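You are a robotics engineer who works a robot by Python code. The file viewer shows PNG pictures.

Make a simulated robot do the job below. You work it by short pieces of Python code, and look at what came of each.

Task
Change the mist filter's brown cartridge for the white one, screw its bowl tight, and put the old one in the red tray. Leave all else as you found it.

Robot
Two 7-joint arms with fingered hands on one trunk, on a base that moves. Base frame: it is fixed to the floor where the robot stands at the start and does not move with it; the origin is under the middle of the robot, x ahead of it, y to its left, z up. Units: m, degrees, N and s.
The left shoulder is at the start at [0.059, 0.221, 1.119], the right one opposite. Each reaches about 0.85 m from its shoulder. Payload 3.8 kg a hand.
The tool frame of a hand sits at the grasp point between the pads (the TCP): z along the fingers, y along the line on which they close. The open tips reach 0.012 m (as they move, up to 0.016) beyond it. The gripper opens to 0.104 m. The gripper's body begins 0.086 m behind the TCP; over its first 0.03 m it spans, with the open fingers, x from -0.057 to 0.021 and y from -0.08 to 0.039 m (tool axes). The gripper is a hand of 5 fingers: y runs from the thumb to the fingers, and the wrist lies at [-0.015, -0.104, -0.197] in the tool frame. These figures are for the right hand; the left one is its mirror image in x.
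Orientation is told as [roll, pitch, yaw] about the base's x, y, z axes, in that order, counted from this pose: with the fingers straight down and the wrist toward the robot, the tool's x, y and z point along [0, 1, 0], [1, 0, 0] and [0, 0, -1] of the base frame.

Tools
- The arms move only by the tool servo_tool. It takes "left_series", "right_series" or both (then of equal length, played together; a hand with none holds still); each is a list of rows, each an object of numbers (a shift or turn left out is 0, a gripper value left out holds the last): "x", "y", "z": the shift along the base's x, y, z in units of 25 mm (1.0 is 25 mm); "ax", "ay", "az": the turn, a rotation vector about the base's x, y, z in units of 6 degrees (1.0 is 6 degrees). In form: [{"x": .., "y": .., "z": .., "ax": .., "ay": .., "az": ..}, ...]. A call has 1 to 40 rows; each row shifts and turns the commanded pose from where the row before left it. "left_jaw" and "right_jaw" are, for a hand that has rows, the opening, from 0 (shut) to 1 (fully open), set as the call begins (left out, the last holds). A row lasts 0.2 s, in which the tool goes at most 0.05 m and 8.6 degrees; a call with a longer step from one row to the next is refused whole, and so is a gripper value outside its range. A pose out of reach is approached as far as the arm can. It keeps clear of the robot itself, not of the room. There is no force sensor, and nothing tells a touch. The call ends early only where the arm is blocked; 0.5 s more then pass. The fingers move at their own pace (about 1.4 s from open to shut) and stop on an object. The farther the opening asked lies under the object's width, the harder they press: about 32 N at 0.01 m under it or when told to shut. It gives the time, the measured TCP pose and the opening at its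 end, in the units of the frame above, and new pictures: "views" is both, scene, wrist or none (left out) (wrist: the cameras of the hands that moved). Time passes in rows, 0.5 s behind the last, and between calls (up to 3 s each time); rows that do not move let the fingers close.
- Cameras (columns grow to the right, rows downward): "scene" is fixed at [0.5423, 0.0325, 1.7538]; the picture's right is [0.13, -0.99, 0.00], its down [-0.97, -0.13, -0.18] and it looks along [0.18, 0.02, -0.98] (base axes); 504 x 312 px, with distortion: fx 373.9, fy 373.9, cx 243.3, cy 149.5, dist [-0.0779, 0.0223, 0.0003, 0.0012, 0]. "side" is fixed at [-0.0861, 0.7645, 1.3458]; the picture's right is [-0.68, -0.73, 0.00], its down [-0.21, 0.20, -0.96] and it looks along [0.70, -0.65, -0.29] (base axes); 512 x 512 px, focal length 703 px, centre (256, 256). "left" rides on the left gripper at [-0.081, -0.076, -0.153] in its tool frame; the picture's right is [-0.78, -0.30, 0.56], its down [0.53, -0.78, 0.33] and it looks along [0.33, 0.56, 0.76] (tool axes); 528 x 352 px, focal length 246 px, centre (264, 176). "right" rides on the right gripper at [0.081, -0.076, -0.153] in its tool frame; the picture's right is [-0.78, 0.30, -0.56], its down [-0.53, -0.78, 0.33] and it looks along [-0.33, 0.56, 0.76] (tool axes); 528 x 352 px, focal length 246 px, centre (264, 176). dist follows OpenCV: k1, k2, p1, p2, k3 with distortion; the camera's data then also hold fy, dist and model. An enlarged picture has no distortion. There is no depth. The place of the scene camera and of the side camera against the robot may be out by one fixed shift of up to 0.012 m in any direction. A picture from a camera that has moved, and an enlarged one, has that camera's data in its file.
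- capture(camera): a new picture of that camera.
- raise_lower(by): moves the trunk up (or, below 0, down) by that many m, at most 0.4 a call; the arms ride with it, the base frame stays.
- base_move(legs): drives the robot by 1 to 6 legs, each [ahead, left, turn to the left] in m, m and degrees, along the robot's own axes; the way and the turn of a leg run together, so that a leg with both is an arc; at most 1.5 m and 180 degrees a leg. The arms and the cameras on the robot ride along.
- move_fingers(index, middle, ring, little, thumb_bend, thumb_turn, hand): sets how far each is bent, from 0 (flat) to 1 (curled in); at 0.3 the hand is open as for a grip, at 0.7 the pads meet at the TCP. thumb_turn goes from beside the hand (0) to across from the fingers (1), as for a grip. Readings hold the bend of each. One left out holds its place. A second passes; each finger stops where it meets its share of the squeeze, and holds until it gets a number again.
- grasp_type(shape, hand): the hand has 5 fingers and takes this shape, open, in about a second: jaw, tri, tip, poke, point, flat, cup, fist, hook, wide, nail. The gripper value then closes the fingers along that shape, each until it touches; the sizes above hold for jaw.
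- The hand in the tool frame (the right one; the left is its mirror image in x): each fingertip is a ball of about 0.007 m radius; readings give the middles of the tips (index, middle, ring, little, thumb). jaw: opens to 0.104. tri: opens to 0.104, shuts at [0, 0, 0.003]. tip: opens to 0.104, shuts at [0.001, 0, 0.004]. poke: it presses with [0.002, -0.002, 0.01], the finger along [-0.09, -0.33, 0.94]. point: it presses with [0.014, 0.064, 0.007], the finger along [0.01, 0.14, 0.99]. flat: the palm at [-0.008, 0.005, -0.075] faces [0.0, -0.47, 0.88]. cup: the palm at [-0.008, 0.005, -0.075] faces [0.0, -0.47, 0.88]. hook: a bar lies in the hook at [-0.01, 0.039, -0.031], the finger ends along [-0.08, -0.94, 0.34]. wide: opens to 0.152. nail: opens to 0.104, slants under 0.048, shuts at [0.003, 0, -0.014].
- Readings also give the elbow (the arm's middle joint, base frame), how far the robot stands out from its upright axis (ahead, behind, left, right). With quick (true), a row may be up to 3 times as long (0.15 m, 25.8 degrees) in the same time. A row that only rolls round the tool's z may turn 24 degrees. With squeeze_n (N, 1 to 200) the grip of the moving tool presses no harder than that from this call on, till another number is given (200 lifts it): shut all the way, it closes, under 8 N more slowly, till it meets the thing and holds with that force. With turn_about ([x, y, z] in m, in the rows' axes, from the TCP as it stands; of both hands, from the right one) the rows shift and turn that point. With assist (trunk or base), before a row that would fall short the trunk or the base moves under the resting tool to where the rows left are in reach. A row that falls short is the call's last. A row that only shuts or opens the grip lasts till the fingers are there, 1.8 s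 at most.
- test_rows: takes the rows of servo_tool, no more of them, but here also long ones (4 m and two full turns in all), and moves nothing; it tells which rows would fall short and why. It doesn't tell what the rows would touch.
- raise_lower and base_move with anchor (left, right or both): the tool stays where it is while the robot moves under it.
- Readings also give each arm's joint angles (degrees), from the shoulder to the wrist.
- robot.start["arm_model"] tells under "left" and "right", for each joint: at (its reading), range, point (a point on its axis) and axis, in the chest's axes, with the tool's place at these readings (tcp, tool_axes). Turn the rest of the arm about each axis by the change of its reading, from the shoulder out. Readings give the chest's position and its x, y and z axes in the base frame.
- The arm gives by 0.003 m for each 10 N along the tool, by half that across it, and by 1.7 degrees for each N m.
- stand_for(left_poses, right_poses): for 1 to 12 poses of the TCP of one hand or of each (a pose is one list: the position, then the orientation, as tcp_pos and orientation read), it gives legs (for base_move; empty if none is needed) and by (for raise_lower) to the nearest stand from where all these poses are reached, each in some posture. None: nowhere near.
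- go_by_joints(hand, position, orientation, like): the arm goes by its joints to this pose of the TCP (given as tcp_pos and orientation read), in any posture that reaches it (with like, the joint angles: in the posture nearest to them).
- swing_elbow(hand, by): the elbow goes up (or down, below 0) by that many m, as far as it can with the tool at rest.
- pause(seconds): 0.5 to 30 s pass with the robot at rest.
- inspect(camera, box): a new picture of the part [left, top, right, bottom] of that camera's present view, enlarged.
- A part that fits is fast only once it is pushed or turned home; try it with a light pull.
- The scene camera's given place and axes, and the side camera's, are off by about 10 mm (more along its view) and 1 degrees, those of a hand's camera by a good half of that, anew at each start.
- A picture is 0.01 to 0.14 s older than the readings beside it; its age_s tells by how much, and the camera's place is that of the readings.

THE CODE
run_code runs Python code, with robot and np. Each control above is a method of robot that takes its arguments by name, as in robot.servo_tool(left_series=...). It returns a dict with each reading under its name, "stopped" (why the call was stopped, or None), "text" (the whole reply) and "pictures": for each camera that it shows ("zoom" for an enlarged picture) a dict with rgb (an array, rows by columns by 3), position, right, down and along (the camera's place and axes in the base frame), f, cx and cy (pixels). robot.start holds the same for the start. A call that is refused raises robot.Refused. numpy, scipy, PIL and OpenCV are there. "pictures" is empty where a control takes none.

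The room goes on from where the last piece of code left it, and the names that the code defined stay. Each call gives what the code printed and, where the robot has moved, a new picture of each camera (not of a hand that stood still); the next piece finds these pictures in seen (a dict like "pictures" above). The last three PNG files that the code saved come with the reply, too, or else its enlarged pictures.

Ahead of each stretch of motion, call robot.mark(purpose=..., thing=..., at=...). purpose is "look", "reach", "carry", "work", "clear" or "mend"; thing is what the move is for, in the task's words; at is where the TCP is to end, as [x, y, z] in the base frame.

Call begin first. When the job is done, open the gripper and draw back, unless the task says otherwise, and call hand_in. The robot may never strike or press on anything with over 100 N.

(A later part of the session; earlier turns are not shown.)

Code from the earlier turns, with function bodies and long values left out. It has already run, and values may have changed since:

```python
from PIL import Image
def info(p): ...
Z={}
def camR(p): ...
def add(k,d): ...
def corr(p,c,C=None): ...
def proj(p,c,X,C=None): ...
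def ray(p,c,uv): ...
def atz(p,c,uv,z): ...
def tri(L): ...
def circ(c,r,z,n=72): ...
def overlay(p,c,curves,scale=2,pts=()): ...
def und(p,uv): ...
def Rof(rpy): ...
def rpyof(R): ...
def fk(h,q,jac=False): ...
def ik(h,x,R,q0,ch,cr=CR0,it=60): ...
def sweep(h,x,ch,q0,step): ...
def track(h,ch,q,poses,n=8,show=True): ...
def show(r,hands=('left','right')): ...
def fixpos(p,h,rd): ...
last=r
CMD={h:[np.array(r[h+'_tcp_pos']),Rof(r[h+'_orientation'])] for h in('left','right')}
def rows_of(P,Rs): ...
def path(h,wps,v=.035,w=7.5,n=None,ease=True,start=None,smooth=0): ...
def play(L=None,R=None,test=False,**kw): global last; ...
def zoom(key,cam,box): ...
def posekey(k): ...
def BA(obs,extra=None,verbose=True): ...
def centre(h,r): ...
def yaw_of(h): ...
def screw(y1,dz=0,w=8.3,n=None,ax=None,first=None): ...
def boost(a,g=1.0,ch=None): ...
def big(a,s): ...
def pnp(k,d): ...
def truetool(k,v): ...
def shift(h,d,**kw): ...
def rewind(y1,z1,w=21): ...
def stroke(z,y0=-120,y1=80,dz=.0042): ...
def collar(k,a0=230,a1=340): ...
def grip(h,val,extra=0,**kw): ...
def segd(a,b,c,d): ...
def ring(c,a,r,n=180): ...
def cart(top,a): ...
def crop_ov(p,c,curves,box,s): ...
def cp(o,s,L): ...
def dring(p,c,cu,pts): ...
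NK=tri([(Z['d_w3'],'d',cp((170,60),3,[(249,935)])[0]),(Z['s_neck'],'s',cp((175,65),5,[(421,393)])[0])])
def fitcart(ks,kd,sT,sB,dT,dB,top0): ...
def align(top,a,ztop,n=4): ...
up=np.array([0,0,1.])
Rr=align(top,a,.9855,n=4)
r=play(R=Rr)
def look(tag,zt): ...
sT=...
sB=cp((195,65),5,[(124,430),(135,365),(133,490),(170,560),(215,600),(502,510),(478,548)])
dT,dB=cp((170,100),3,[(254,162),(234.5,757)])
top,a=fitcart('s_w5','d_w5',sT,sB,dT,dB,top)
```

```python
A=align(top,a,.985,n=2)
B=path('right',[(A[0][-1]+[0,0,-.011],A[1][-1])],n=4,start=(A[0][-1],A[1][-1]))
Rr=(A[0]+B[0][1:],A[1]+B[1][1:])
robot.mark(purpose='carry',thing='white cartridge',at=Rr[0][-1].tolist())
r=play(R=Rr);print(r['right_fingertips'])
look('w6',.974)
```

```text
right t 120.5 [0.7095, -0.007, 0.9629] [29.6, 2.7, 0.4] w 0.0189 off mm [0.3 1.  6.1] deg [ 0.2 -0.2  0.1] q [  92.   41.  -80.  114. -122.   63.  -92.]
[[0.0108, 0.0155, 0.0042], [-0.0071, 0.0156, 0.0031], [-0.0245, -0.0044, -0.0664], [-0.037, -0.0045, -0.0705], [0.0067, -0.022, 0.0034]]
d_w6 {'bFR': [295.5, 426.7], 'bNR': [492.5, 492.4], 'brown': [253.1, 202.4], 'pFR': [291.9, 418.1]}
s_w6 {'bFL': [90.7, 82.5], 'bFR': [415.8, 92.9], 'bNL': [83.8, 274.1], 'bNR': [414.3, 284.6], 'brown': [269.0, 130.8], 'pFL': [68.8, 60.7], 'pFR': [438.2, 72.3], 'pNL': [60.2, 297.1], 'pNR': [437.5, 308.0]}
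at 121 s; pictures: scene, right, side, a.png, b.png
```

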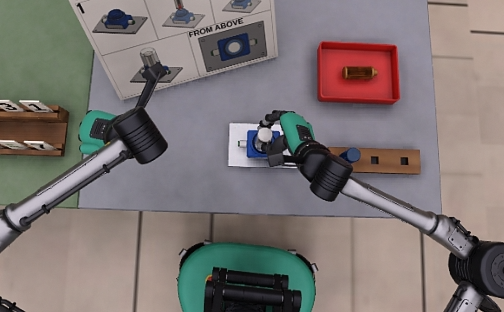

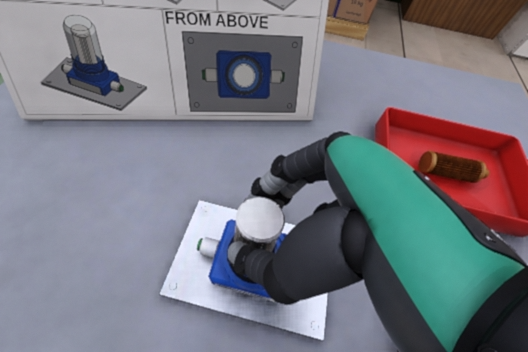

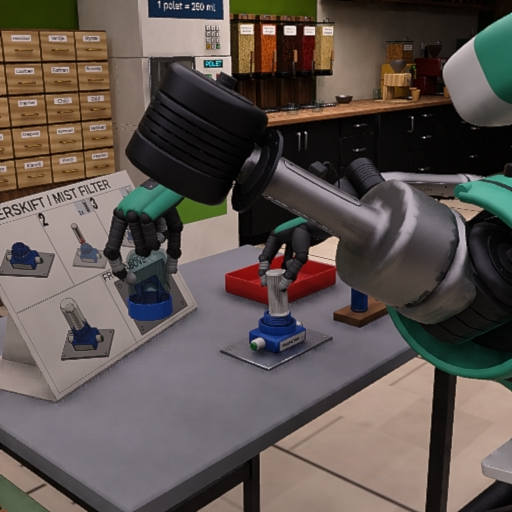

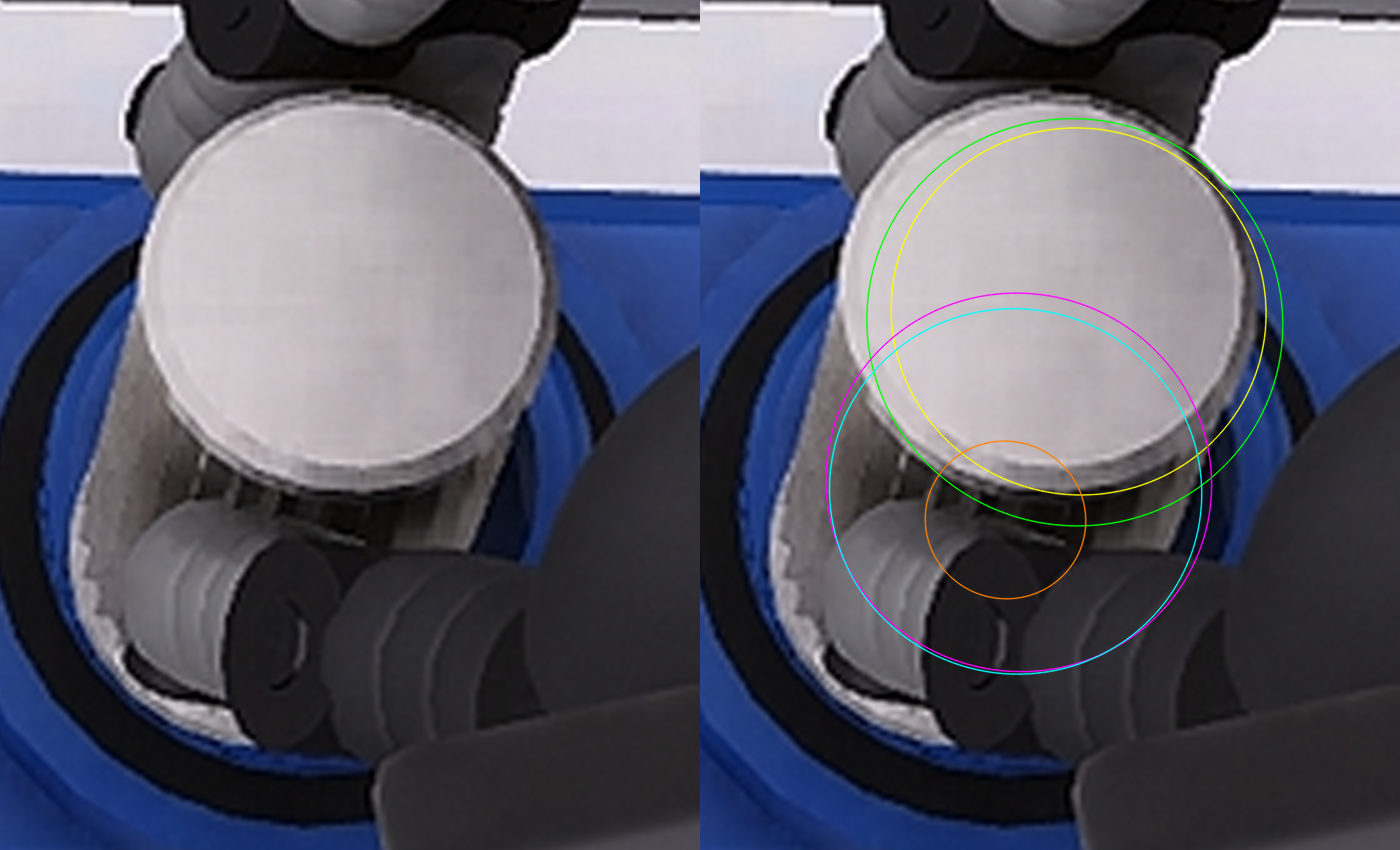

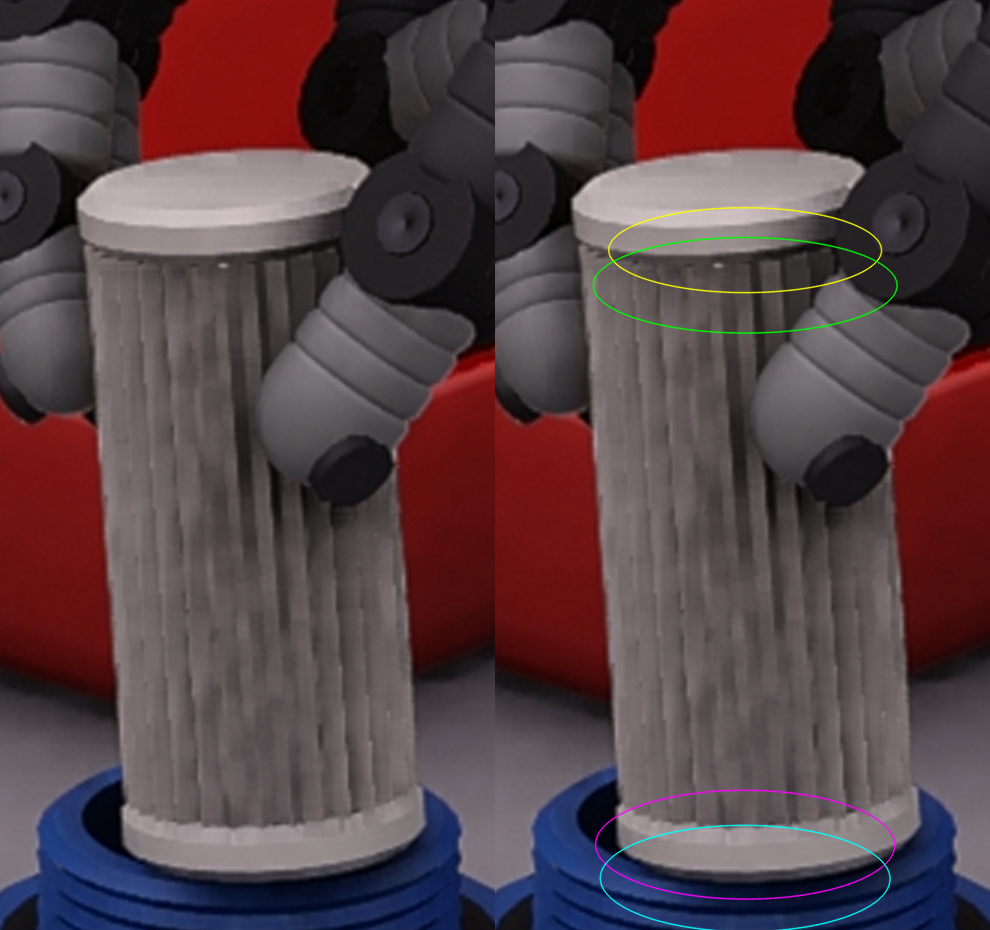

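```python
Rr=shift('right',[0,0,.008],n=3)
robot.mark(purpose='mend',thing='white cartridge',at=Rr[0][-1].tolist())
r=play(R=Rr,squeeze_n=12);print(r['right_fingertips'],r['right_bend'])
look('w7',.985)
```

```text
right t 121.6 [0.709, -0.0071, 0.9654] [29.3, 3.0, 0.2] w 0.023 off mm [-0.2  0.9  0.6] deg [-0.1  0.1 -0.1] q [  92.   41.  -80.  114. -121.   64.  -92.]
[[0.0101, 0.0149, 0.0045], [-0.0101, 0.0172, 0.0038], [-0.0245, -0.0044, -0.0664], [-0.037, -0.0045, -0.0705], [-0.0007, -0.022, 0.0026]] [0.64, 0.61, 1.0, 1.0, 0.58, 1.0]
d_w7 {'bFR': [295.5, 426.7], 'bNR': [492.5, 492.4], 'brown': [253.1, 202.4], 'pFR': [291.9, 418.1]}
s_w7 {'bFL': [90.7, 82.5], 'bFR': [415.8, 92.9], 'bNL': [83.8, 274.1], 'bNR': [414.3, 284.6], 'brown': [269.0, 130.8], 'pFL': [68.8, 60.7], 'pFR': [438.2, 72.3], 'pNL': [60.2, 297.1], 'pNR': [437.5, 308.0]}
at 122 s; pictures: scene, right, side, a.png, b.png
```

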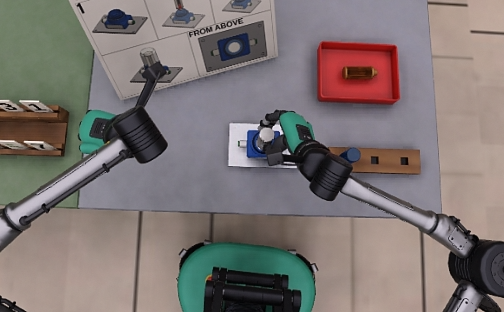

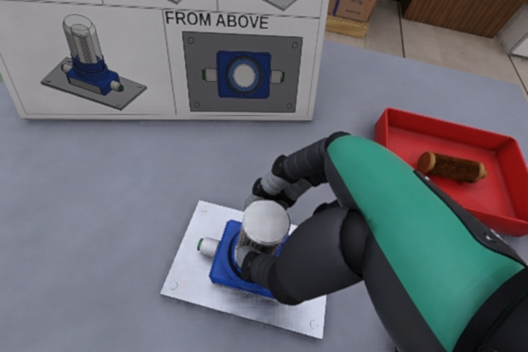

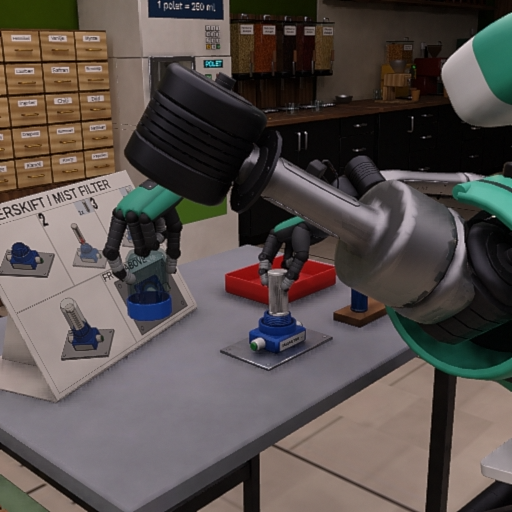

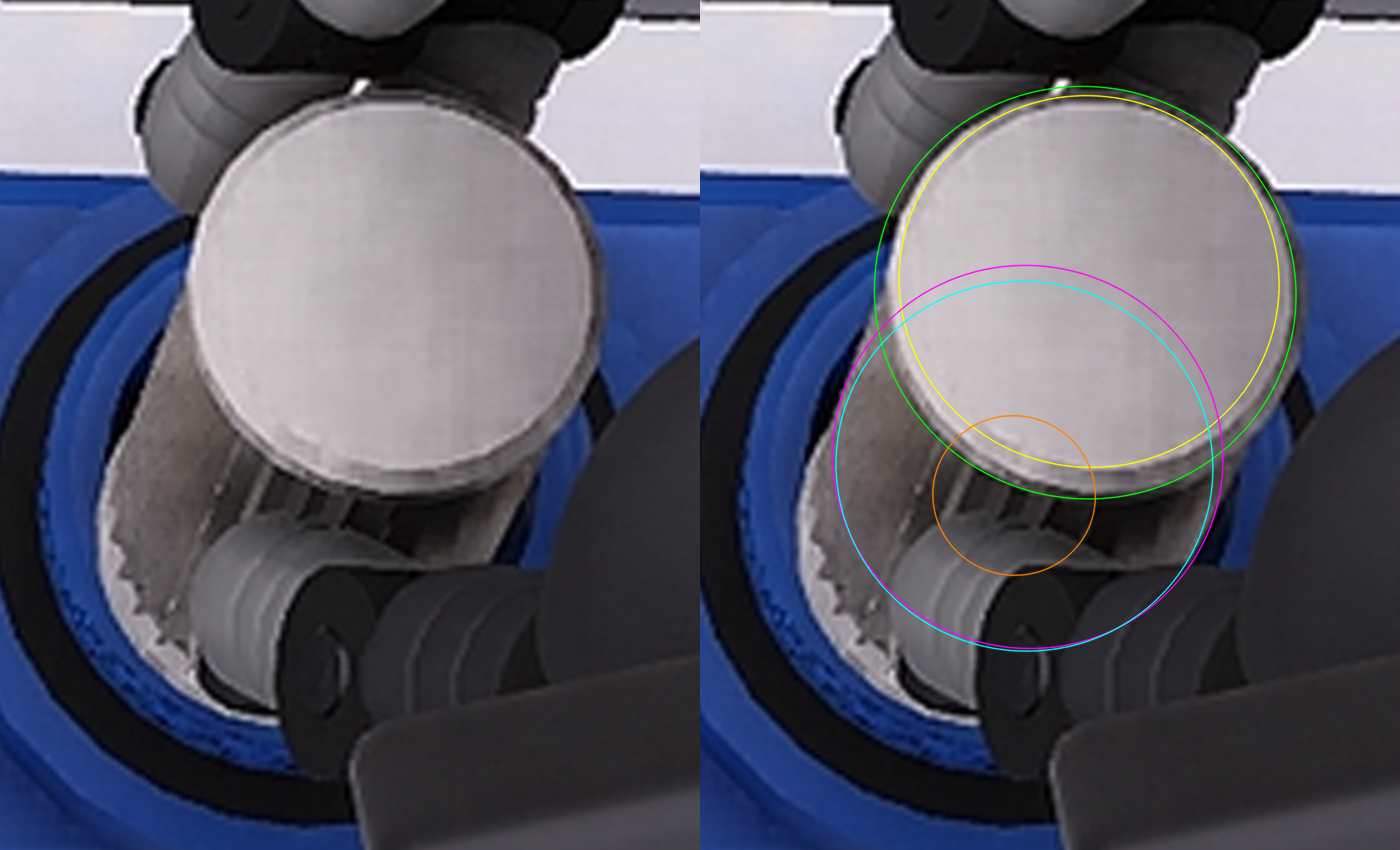

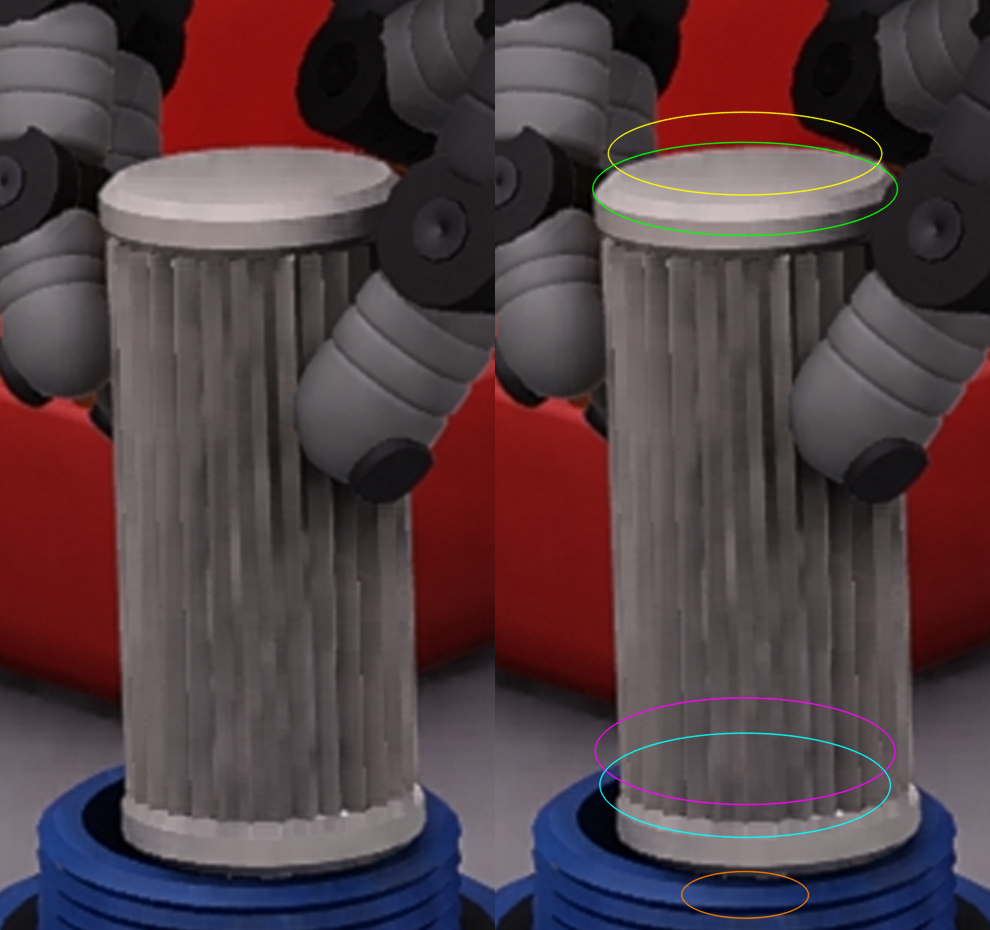

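```python
sT=cp((195,65),5,[(187,280),(215,185),(290,112),(390,86),(500,110),(575,185),(607,290),(580,390),(500,468),(395,497),(285,468),(212,385)])
sB=cp((195,65),5,[(97,525),(108,465),(108,590),(145,660),(200,703),(265,719)])
dT,dB=cp((170,100),3,[(252,198),(274,818)])
top,a=fitcart('s_w7','d_w7',sT,sB,dT,dB,top);print(NK)
Rr=align(top,a,.985,n=5);print(Rr[0][-1],rpyof(Rr[1][-1]))
```

```text
res [-0.6 -0.7 -0.2  0.3  1.3  0.3 -0.2 -1.  -0.8  0.6  1.4  0.  -0.4 -0.3
 -0.4  0.6  0.7 -0.4 -0.1  0.8  0.3 -1.5]
top [ 0.7093 -0.0115  0.9816] tilt deg [ 5.7359 -2.6682] r 0.016742333966674742 base [ 0.702  -0.0081  0.9091] tip [ 0.7008 -0.0075  0.8961]
[ 0.7084 -0.0103  0.9084]
[ 0.7099 -0.0076  0.968 ] [26.7097 -2.8091  0.3118]
at 122 s; pictures: none, as the robot has not moved
```

```python
Rr=align(top,a,.9845,n=4)
P=[Rr[0][0],Rr[0][0]+[0,0,.0025]]+[np.r_[p[:2],Rr[0][-1][2]] for p in Rr[0][1:]];Rs=[Rr[1][0]]+Rr[1]
robot.mark(purpose='mend',thing='white cartridge',at=P[-1].tolist())
r=play(R=(P,Rs));print(r['right_fingertips'],r['right_bend'])
look('w8',.9845)
```

```text
right t 123.0 [0.7094, -0.0075, 0.9699] [26.9, -2.9, 0.3] w 0.0234 off mm [-0.5  0.1  2.4] deg [ 0.2 -0.1 -0. ] q [  93.   40.  -81.  117. -128.   65.  -90.]
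[[0.009, 0.0154, 0.0046], [-0.0105, 0.0193, 0.0037], [-0.0245, -0.0044, -0.0664], [-0.037, -0.0045, -0.0705], [-0.0002, -0.0229, 0.0017]] [0.64, 0.61, 1.0, 1.0, 0.58, 1.0]
d_w8 {'bFR': [295.5, 426.7], 'bNR': [492.5, 492.4], 'brown': [253.1, 202.4], 'pFR': [291.9, 418.1]}
s_w8 {'bFL': [90.7, 82.5], 'bFR': [415.8, 92.9], 'bNL': [83.8, 274.1], 'bNR': [414.3, 284.6], 'brown': [269.0, 130.8], 'pFL': [68.8, 60.7], 'pFR': [438.2, 72.3], 'pNL': [60.2, 297.1], 'pNR': [437.5, 308.0]}
at 123 s; pictures: scene, right, side, a.png, b.png
```

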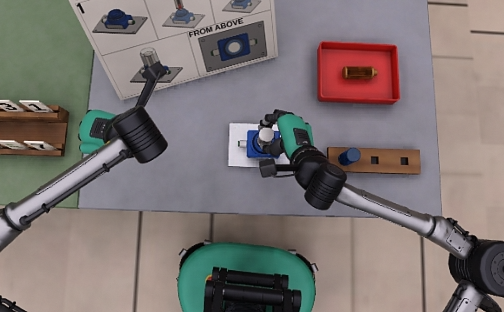

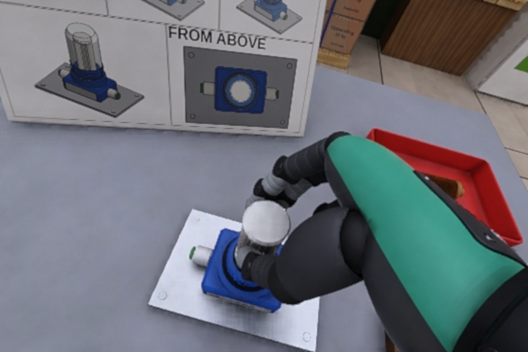

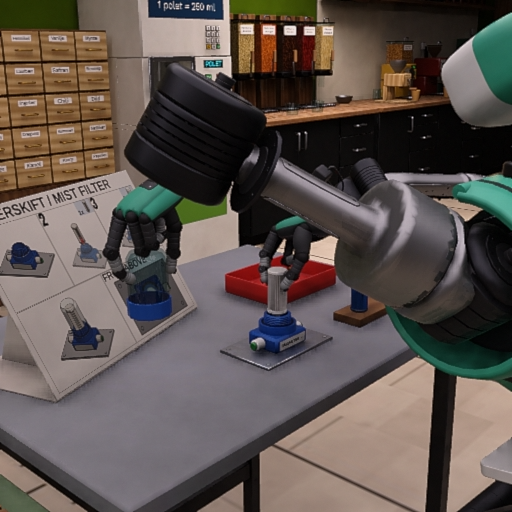

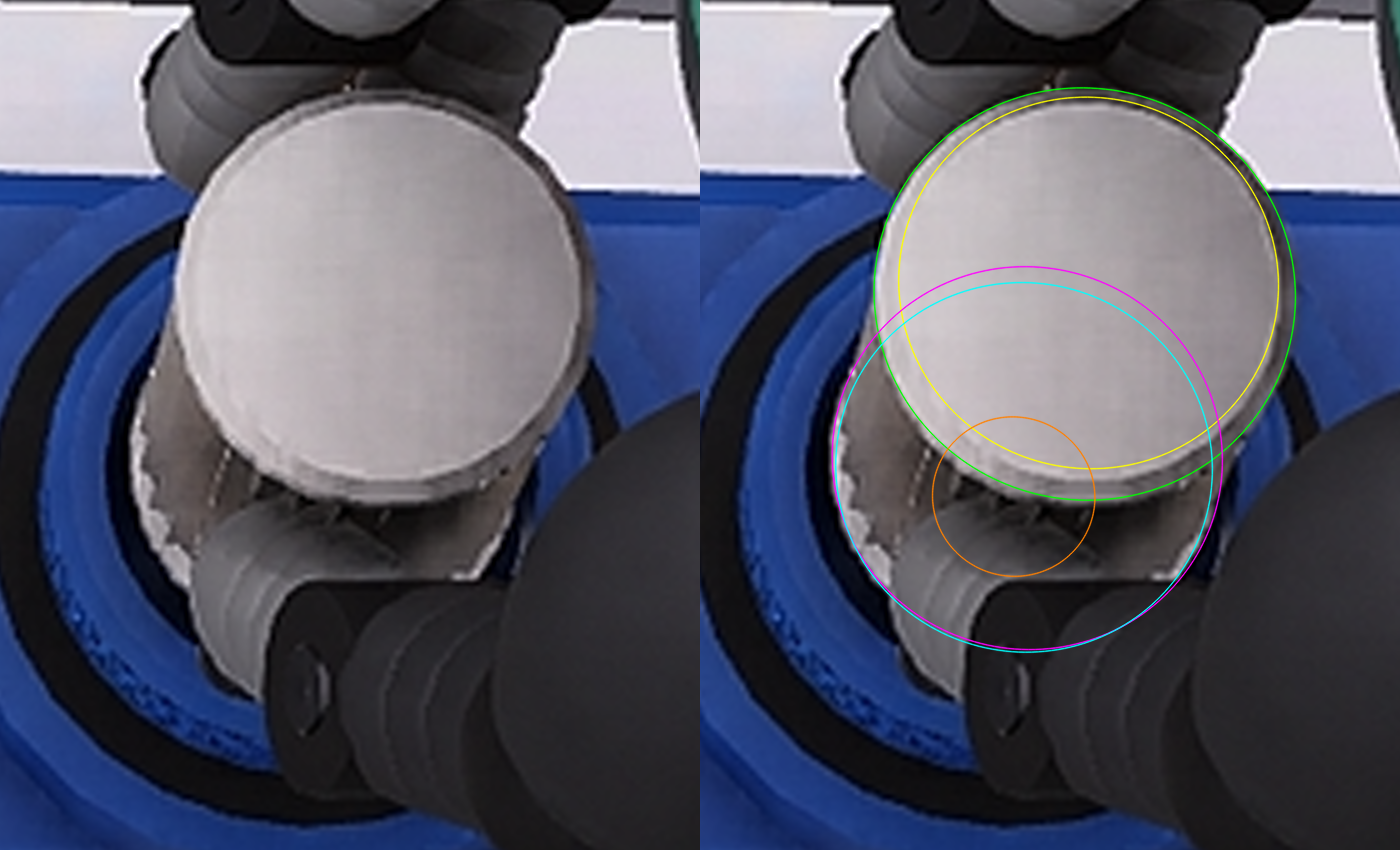

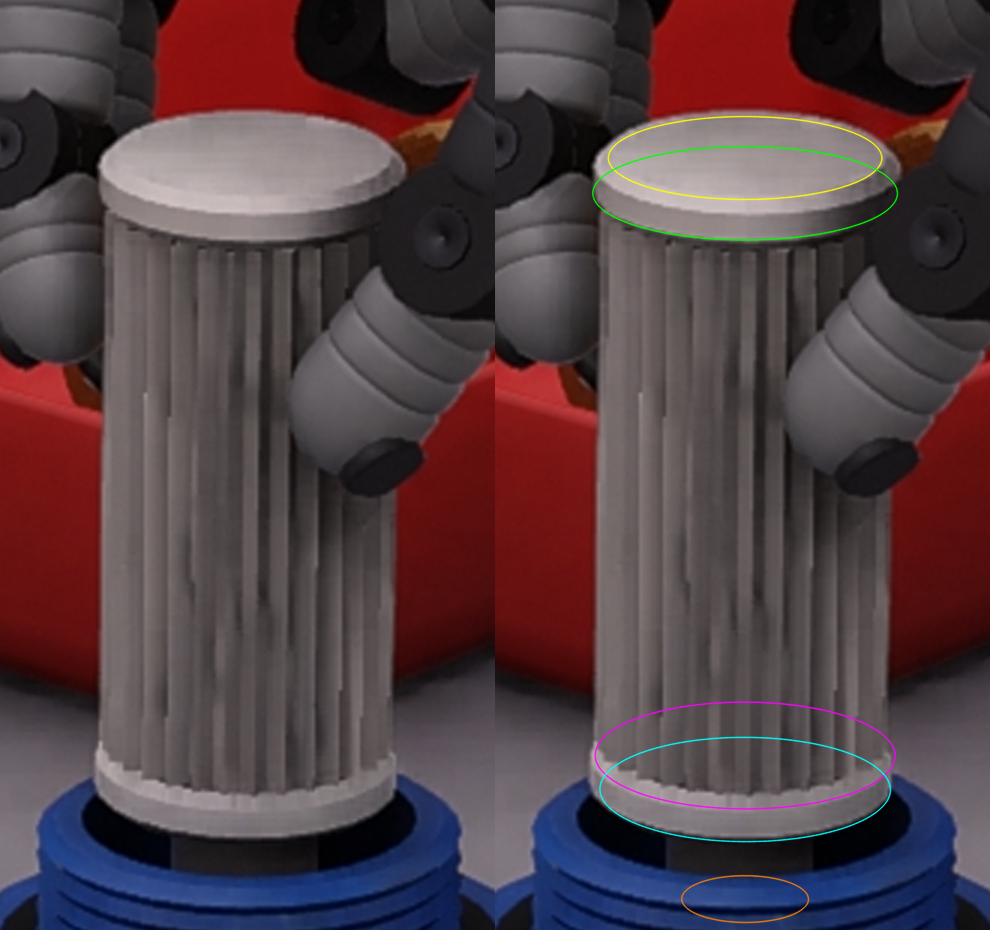

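```python
Rr=shift('right',[-.0002,-.0002,-.010],n=4)
robot.mark(purpose='work',thing='white cartridge',at=Rr[0][-1].tolist())
r=play(R=Rr);print(r['right_fingertips'],r['right_bend'])
look('w9',.9745)
```

```text
right t 124.1 [0.7107, -0.0095, 0.9581] [26.8, -2.9, 0.4] w 0.0234 off mm [ 1.  -1.7  0.6] deg [ 0.1 -0.1  0.1] q [  92.   41.  -81.  117. -130.   64.  -90.]
[[0.009, 0.0154, 0.0046], [-0.0105, 0.0193, 0.0037], [-0.0245, -0.0044, -0.0664], [-0.037, -0.0045, -0.0705], [-0.0002, -0.0229, 0.0017]] [0.64, 0.61, 1.0, 1.0, 0.58, 1.0]
d_w9 {'bFR': [295.5, 426.7], 'bNR': [492.5, 492.4], 'brown': [253.1, 202.4], 'pFR': [291.9, 418.1]}
s_w9 {'bFL': [90.7, 82.5], 'bFR': [415.8, 92.9], 'bNL': [83.8, 274.1], 'bNR': [414.3, 284.6], 'brown': [269.0, 130.8], 'pFL': [68.8, 60.7], 'pFR': [438.2, 72.3], 'pNL': [60.2, 297.1], 'pNR': [437.5, 308.0]}
at 124 s; pictures: scene, right, side, a.png, b.png
```

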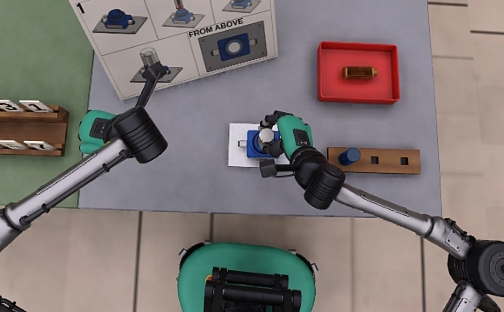

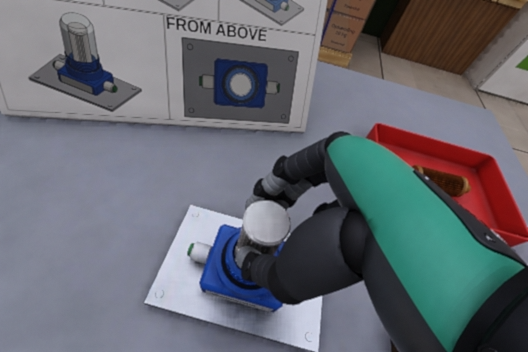

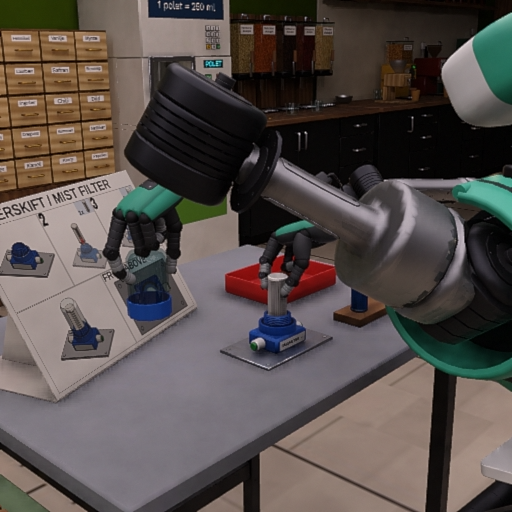

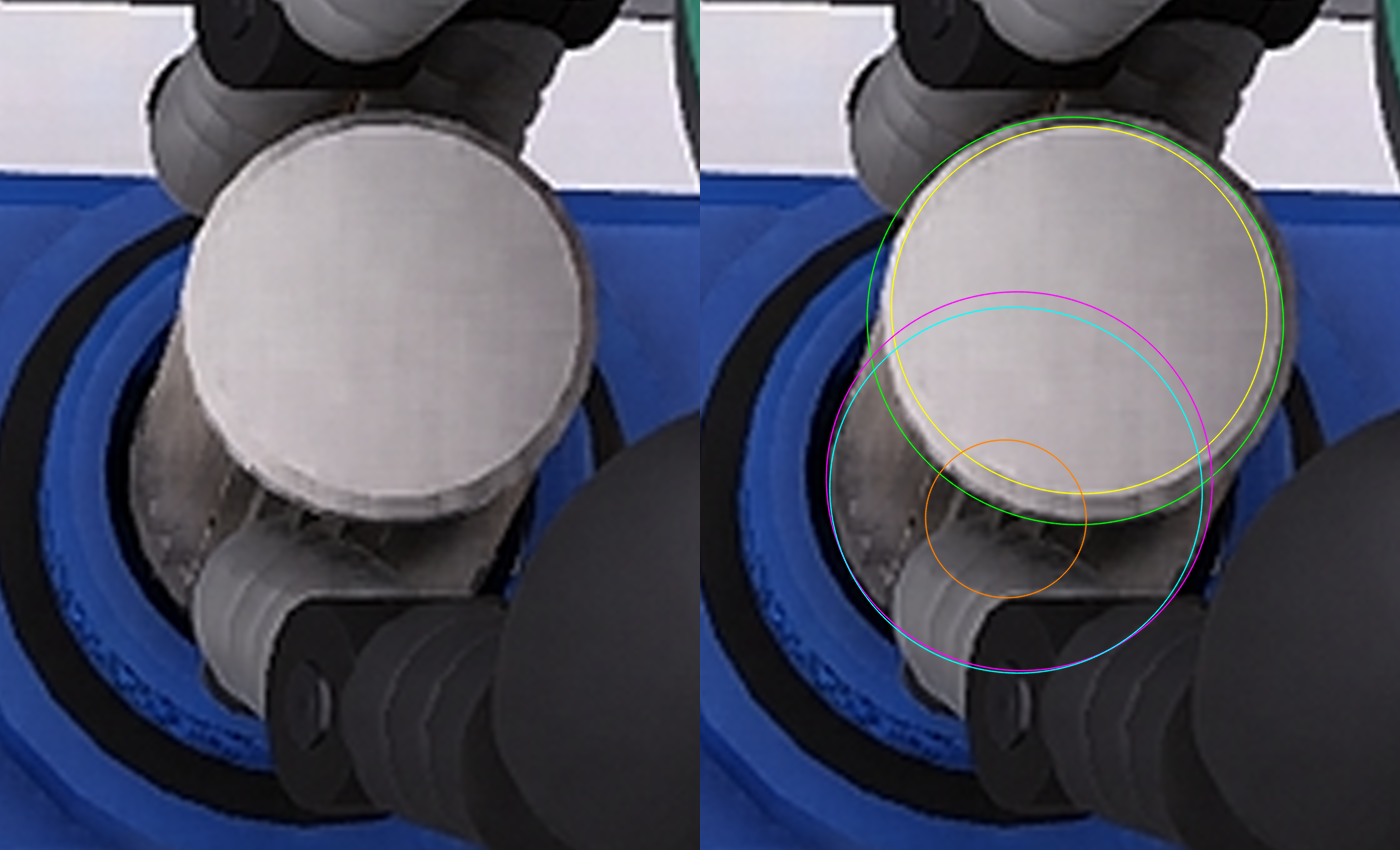

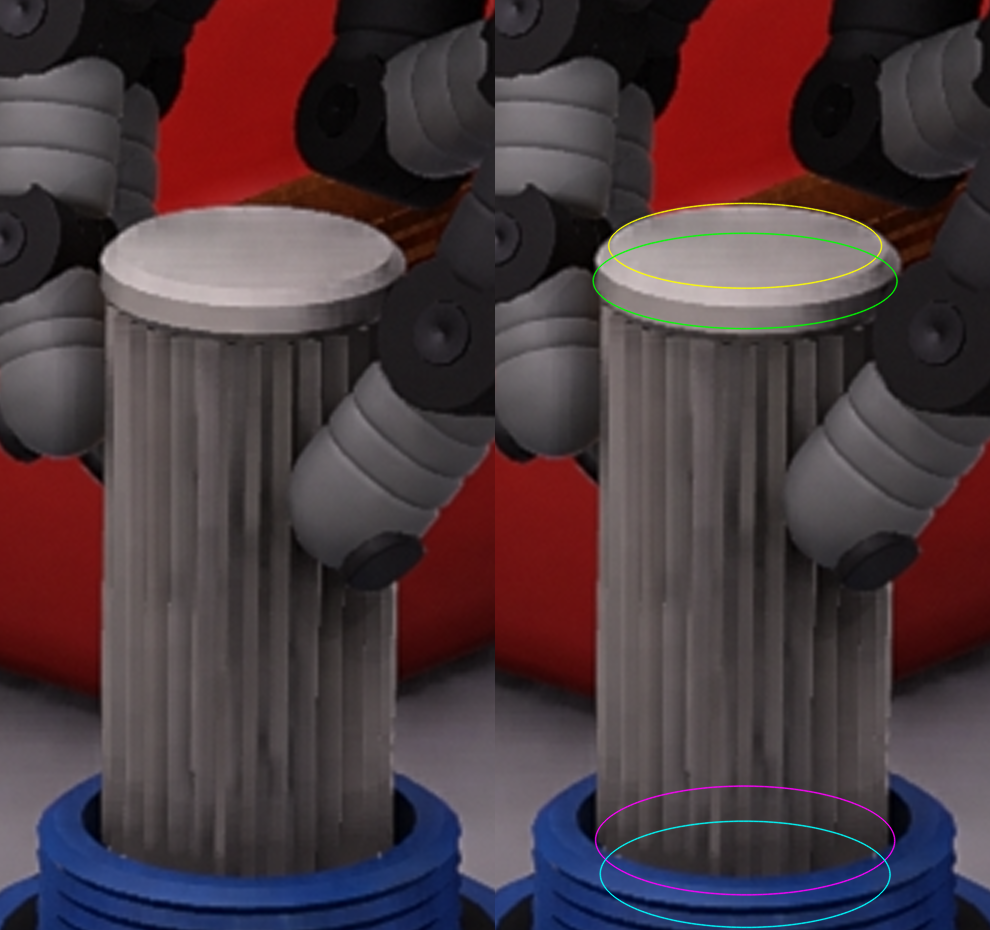

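```python
Rr=shift('right',[-.0002,.0008,-.0115],n=6)
robot.mark(purpose='work',thing='white cartridge',at=Rr[0][-1].tolist())
r=play(R=Rr,squeeze_n=22);print(r['right_fingertips'],r['right_bend'])
def cmp_seat(tag):
    zoom('d_'+tag,'side',[235,260,325,350]);zoom('s_'+tag,'scene',[221,115,305,172])
    Image.fromarray(np.hstack([big(Z[k]['rgb'][70:390,140:345],3) for k in('d_b0','d_'+tag)])).save('a.png')
    Image.fromarray(np.hstack([big(Z[k]['rgb'][55:235,185:335],4) for k in('s_b0','s_'+tag)])).save('b.png')
cmp_seat('w10')
```

```text
right t 125.5 [0.7106, -0.0066, 0.9499] [27.0, -3.0, 0.5] w 0.0212 off mm [1.1 0.4 3.9] deg [ 0.3 -0.2  0.2] q [  91.   41.  -82.  117. -131.   63.  -89.]
[[0.0101, 0.0148, 0.0041], [-0.0088, 0.0194, 0.0039], [-0.0245, -0.0044, -0.0664], [-0.037, -0.0045, -0.0705], [-0.0002, -0.022, 0.0033]] [0.64, 0.61, 1.0, 1.0, 0.58, 1.0]
d_w10 {'bFR': [288.6, 360.4], 'bNR': [507.4, 433.3], 'brown': [241.4, 111.1], 'pFR': [284.5, 350.7]}
s_w10 {'bFL': [90.7, 66.3], 'bFR': [415.8, 76.7], 'bNL': [83.8, 257.9], 'bNR': [414.3, 268.4], 'brown': [269.0, 114.6], 'pFL': [68.8, 44.5], 'pFR': [438.2, 56.1], 'pNL': [60.2, 280.9], 'pNR': [437.5, 291.8]}
at 126 s; pictures: scene, right, side, a.png, b.png
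```

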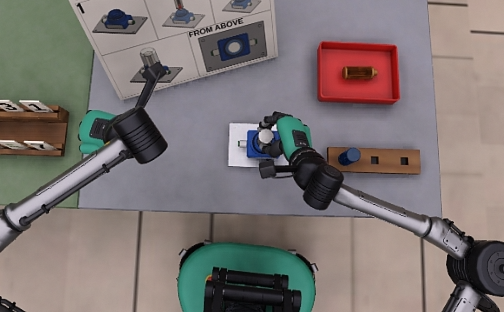

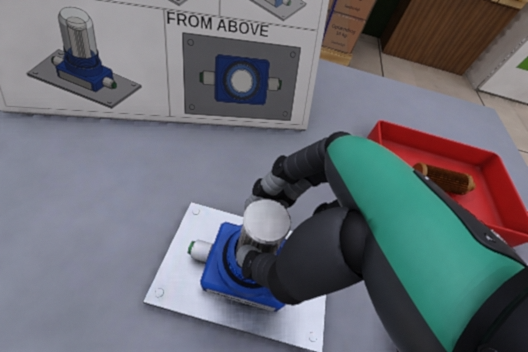

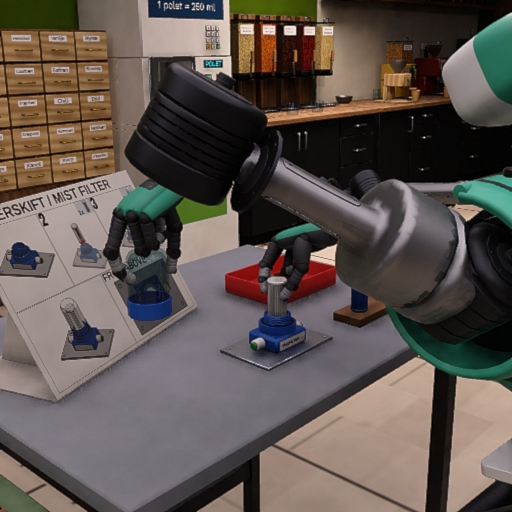

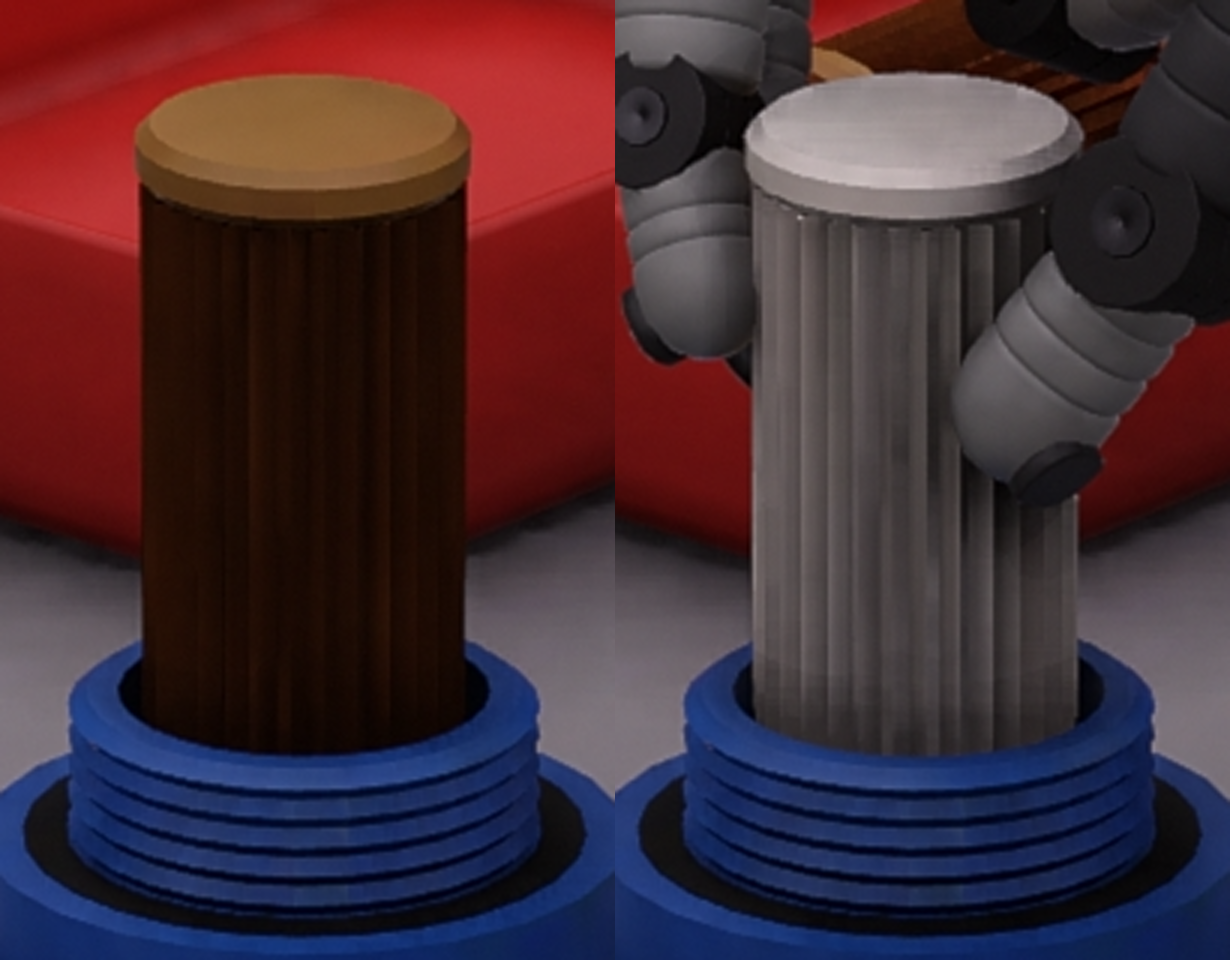

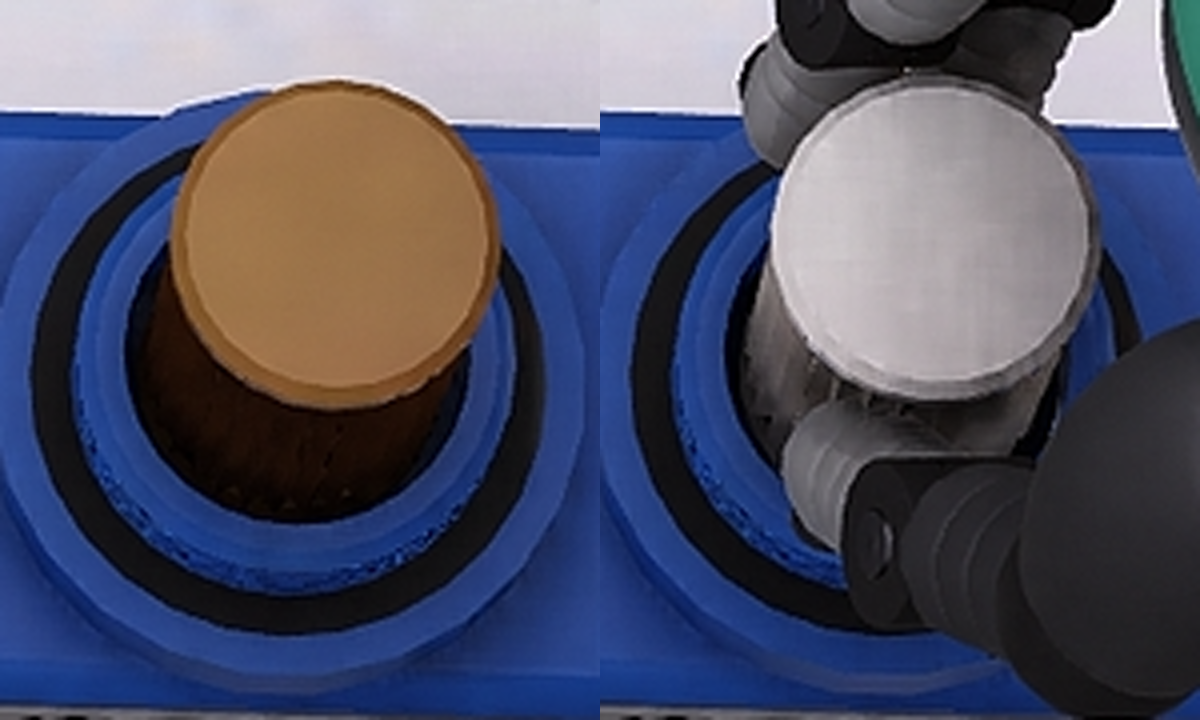

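```python
def toprow(k):
    a=Z[k]['rgb'].astype(float)[80:112,232:252,1].mean(1);d=np.diff(a);i=np.argmax(d);w=d[i-1:i+2];return 80.5+i+(w*np.arange(-1,2)).sum()/w.sum()
print('brown',toprow('d_b0'),'white',toprow('d_w10'))
robot.mark(purpose='work',thing='white cartridge',at=(CMD['right'][0]+[0,0,-.002]).tolist())
r=play(R=shift('right',[-.0004,0,-.002],n=2));print(r['right_fingertips'])
zoom('d_w11','side',[235,260,325,350]);print('pressed',toprow('d_w11'))
robot.mark(purpose='work',thing='white cartridge',at=(CMD['right'][0]+[0,0,.008]).tolist())
r=play(R=shift('right',[0,0,.0078],n=4));print(r['right_fingertips'])
cmp_seat('w12');print('pulled',toprow('d_w12'))
```

```text
brown 94.27777777777777 white 93.851529229578
right t 126.2 [0.7104, -0.0067, 0.9497] [27.0, -3.1, 0.4] w 0.0212 off mm [1.3 0.3 5.7] deg [ 0.3 -0.3  0.1] q [  91.   41.  -82.  117. -131.   63.  -89.]
[[0.0101, 0.0148, 0.0041], [-0.0088, 0.0194, 0.0039], [-0.0245, -0.0044, -0.0664], [-0.037, -0.0045, -0.0705], [0.0003, -0.0212, 0.0031]]
d_w11 {'bFR': [288.6, 360.4], 'bNR': [507.4, 433.3], 'brown': [241.4, 111.1], 'pFR': [284.5, 350.7]}
pressed 94.00172562553925
right t 127.3 [0.7092, -0.0068, 0.9517] [26.7, -2.8, 0.4] w 0.0205 off mm [ 0.1  0.2 -0.1] deg [-0.   0.   0.1] q [  91.   41.  -82.  117. -130.   64.  -89.]
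[[0.0101, 0.0148, 0.0041], [-0.0088, 0.0194, 0.0039], [-0.0245, -0.0044, -0.0664], [-0.037, -0.0045, -0.0705], [-0.0005, -0.0221, 0.0032]]
d_w12 {'bFR': [288.6, 360.4], 'bNR': [507.4, 433.3], 'brown': [241.4, 111.1], 'pFR': [284.5, 350.7]}
s_w12 {'bFL': [90.7, 66.3], 'bFR': [415.8, 76.7], 'bNL': [83.8, 257.9], 'bNR': [414.3, 268.4], 'brown': [269.0, 114.6], 'pFL': [68.8, 44.5], 'pFR': [438.2, 56.1], 'pNL': [60.2, 280.9], 'pNR': [437.5, 291.8]}
pulled 90.19287772745986
at 127 s; pictures: scene, side, a.png, b.png
```

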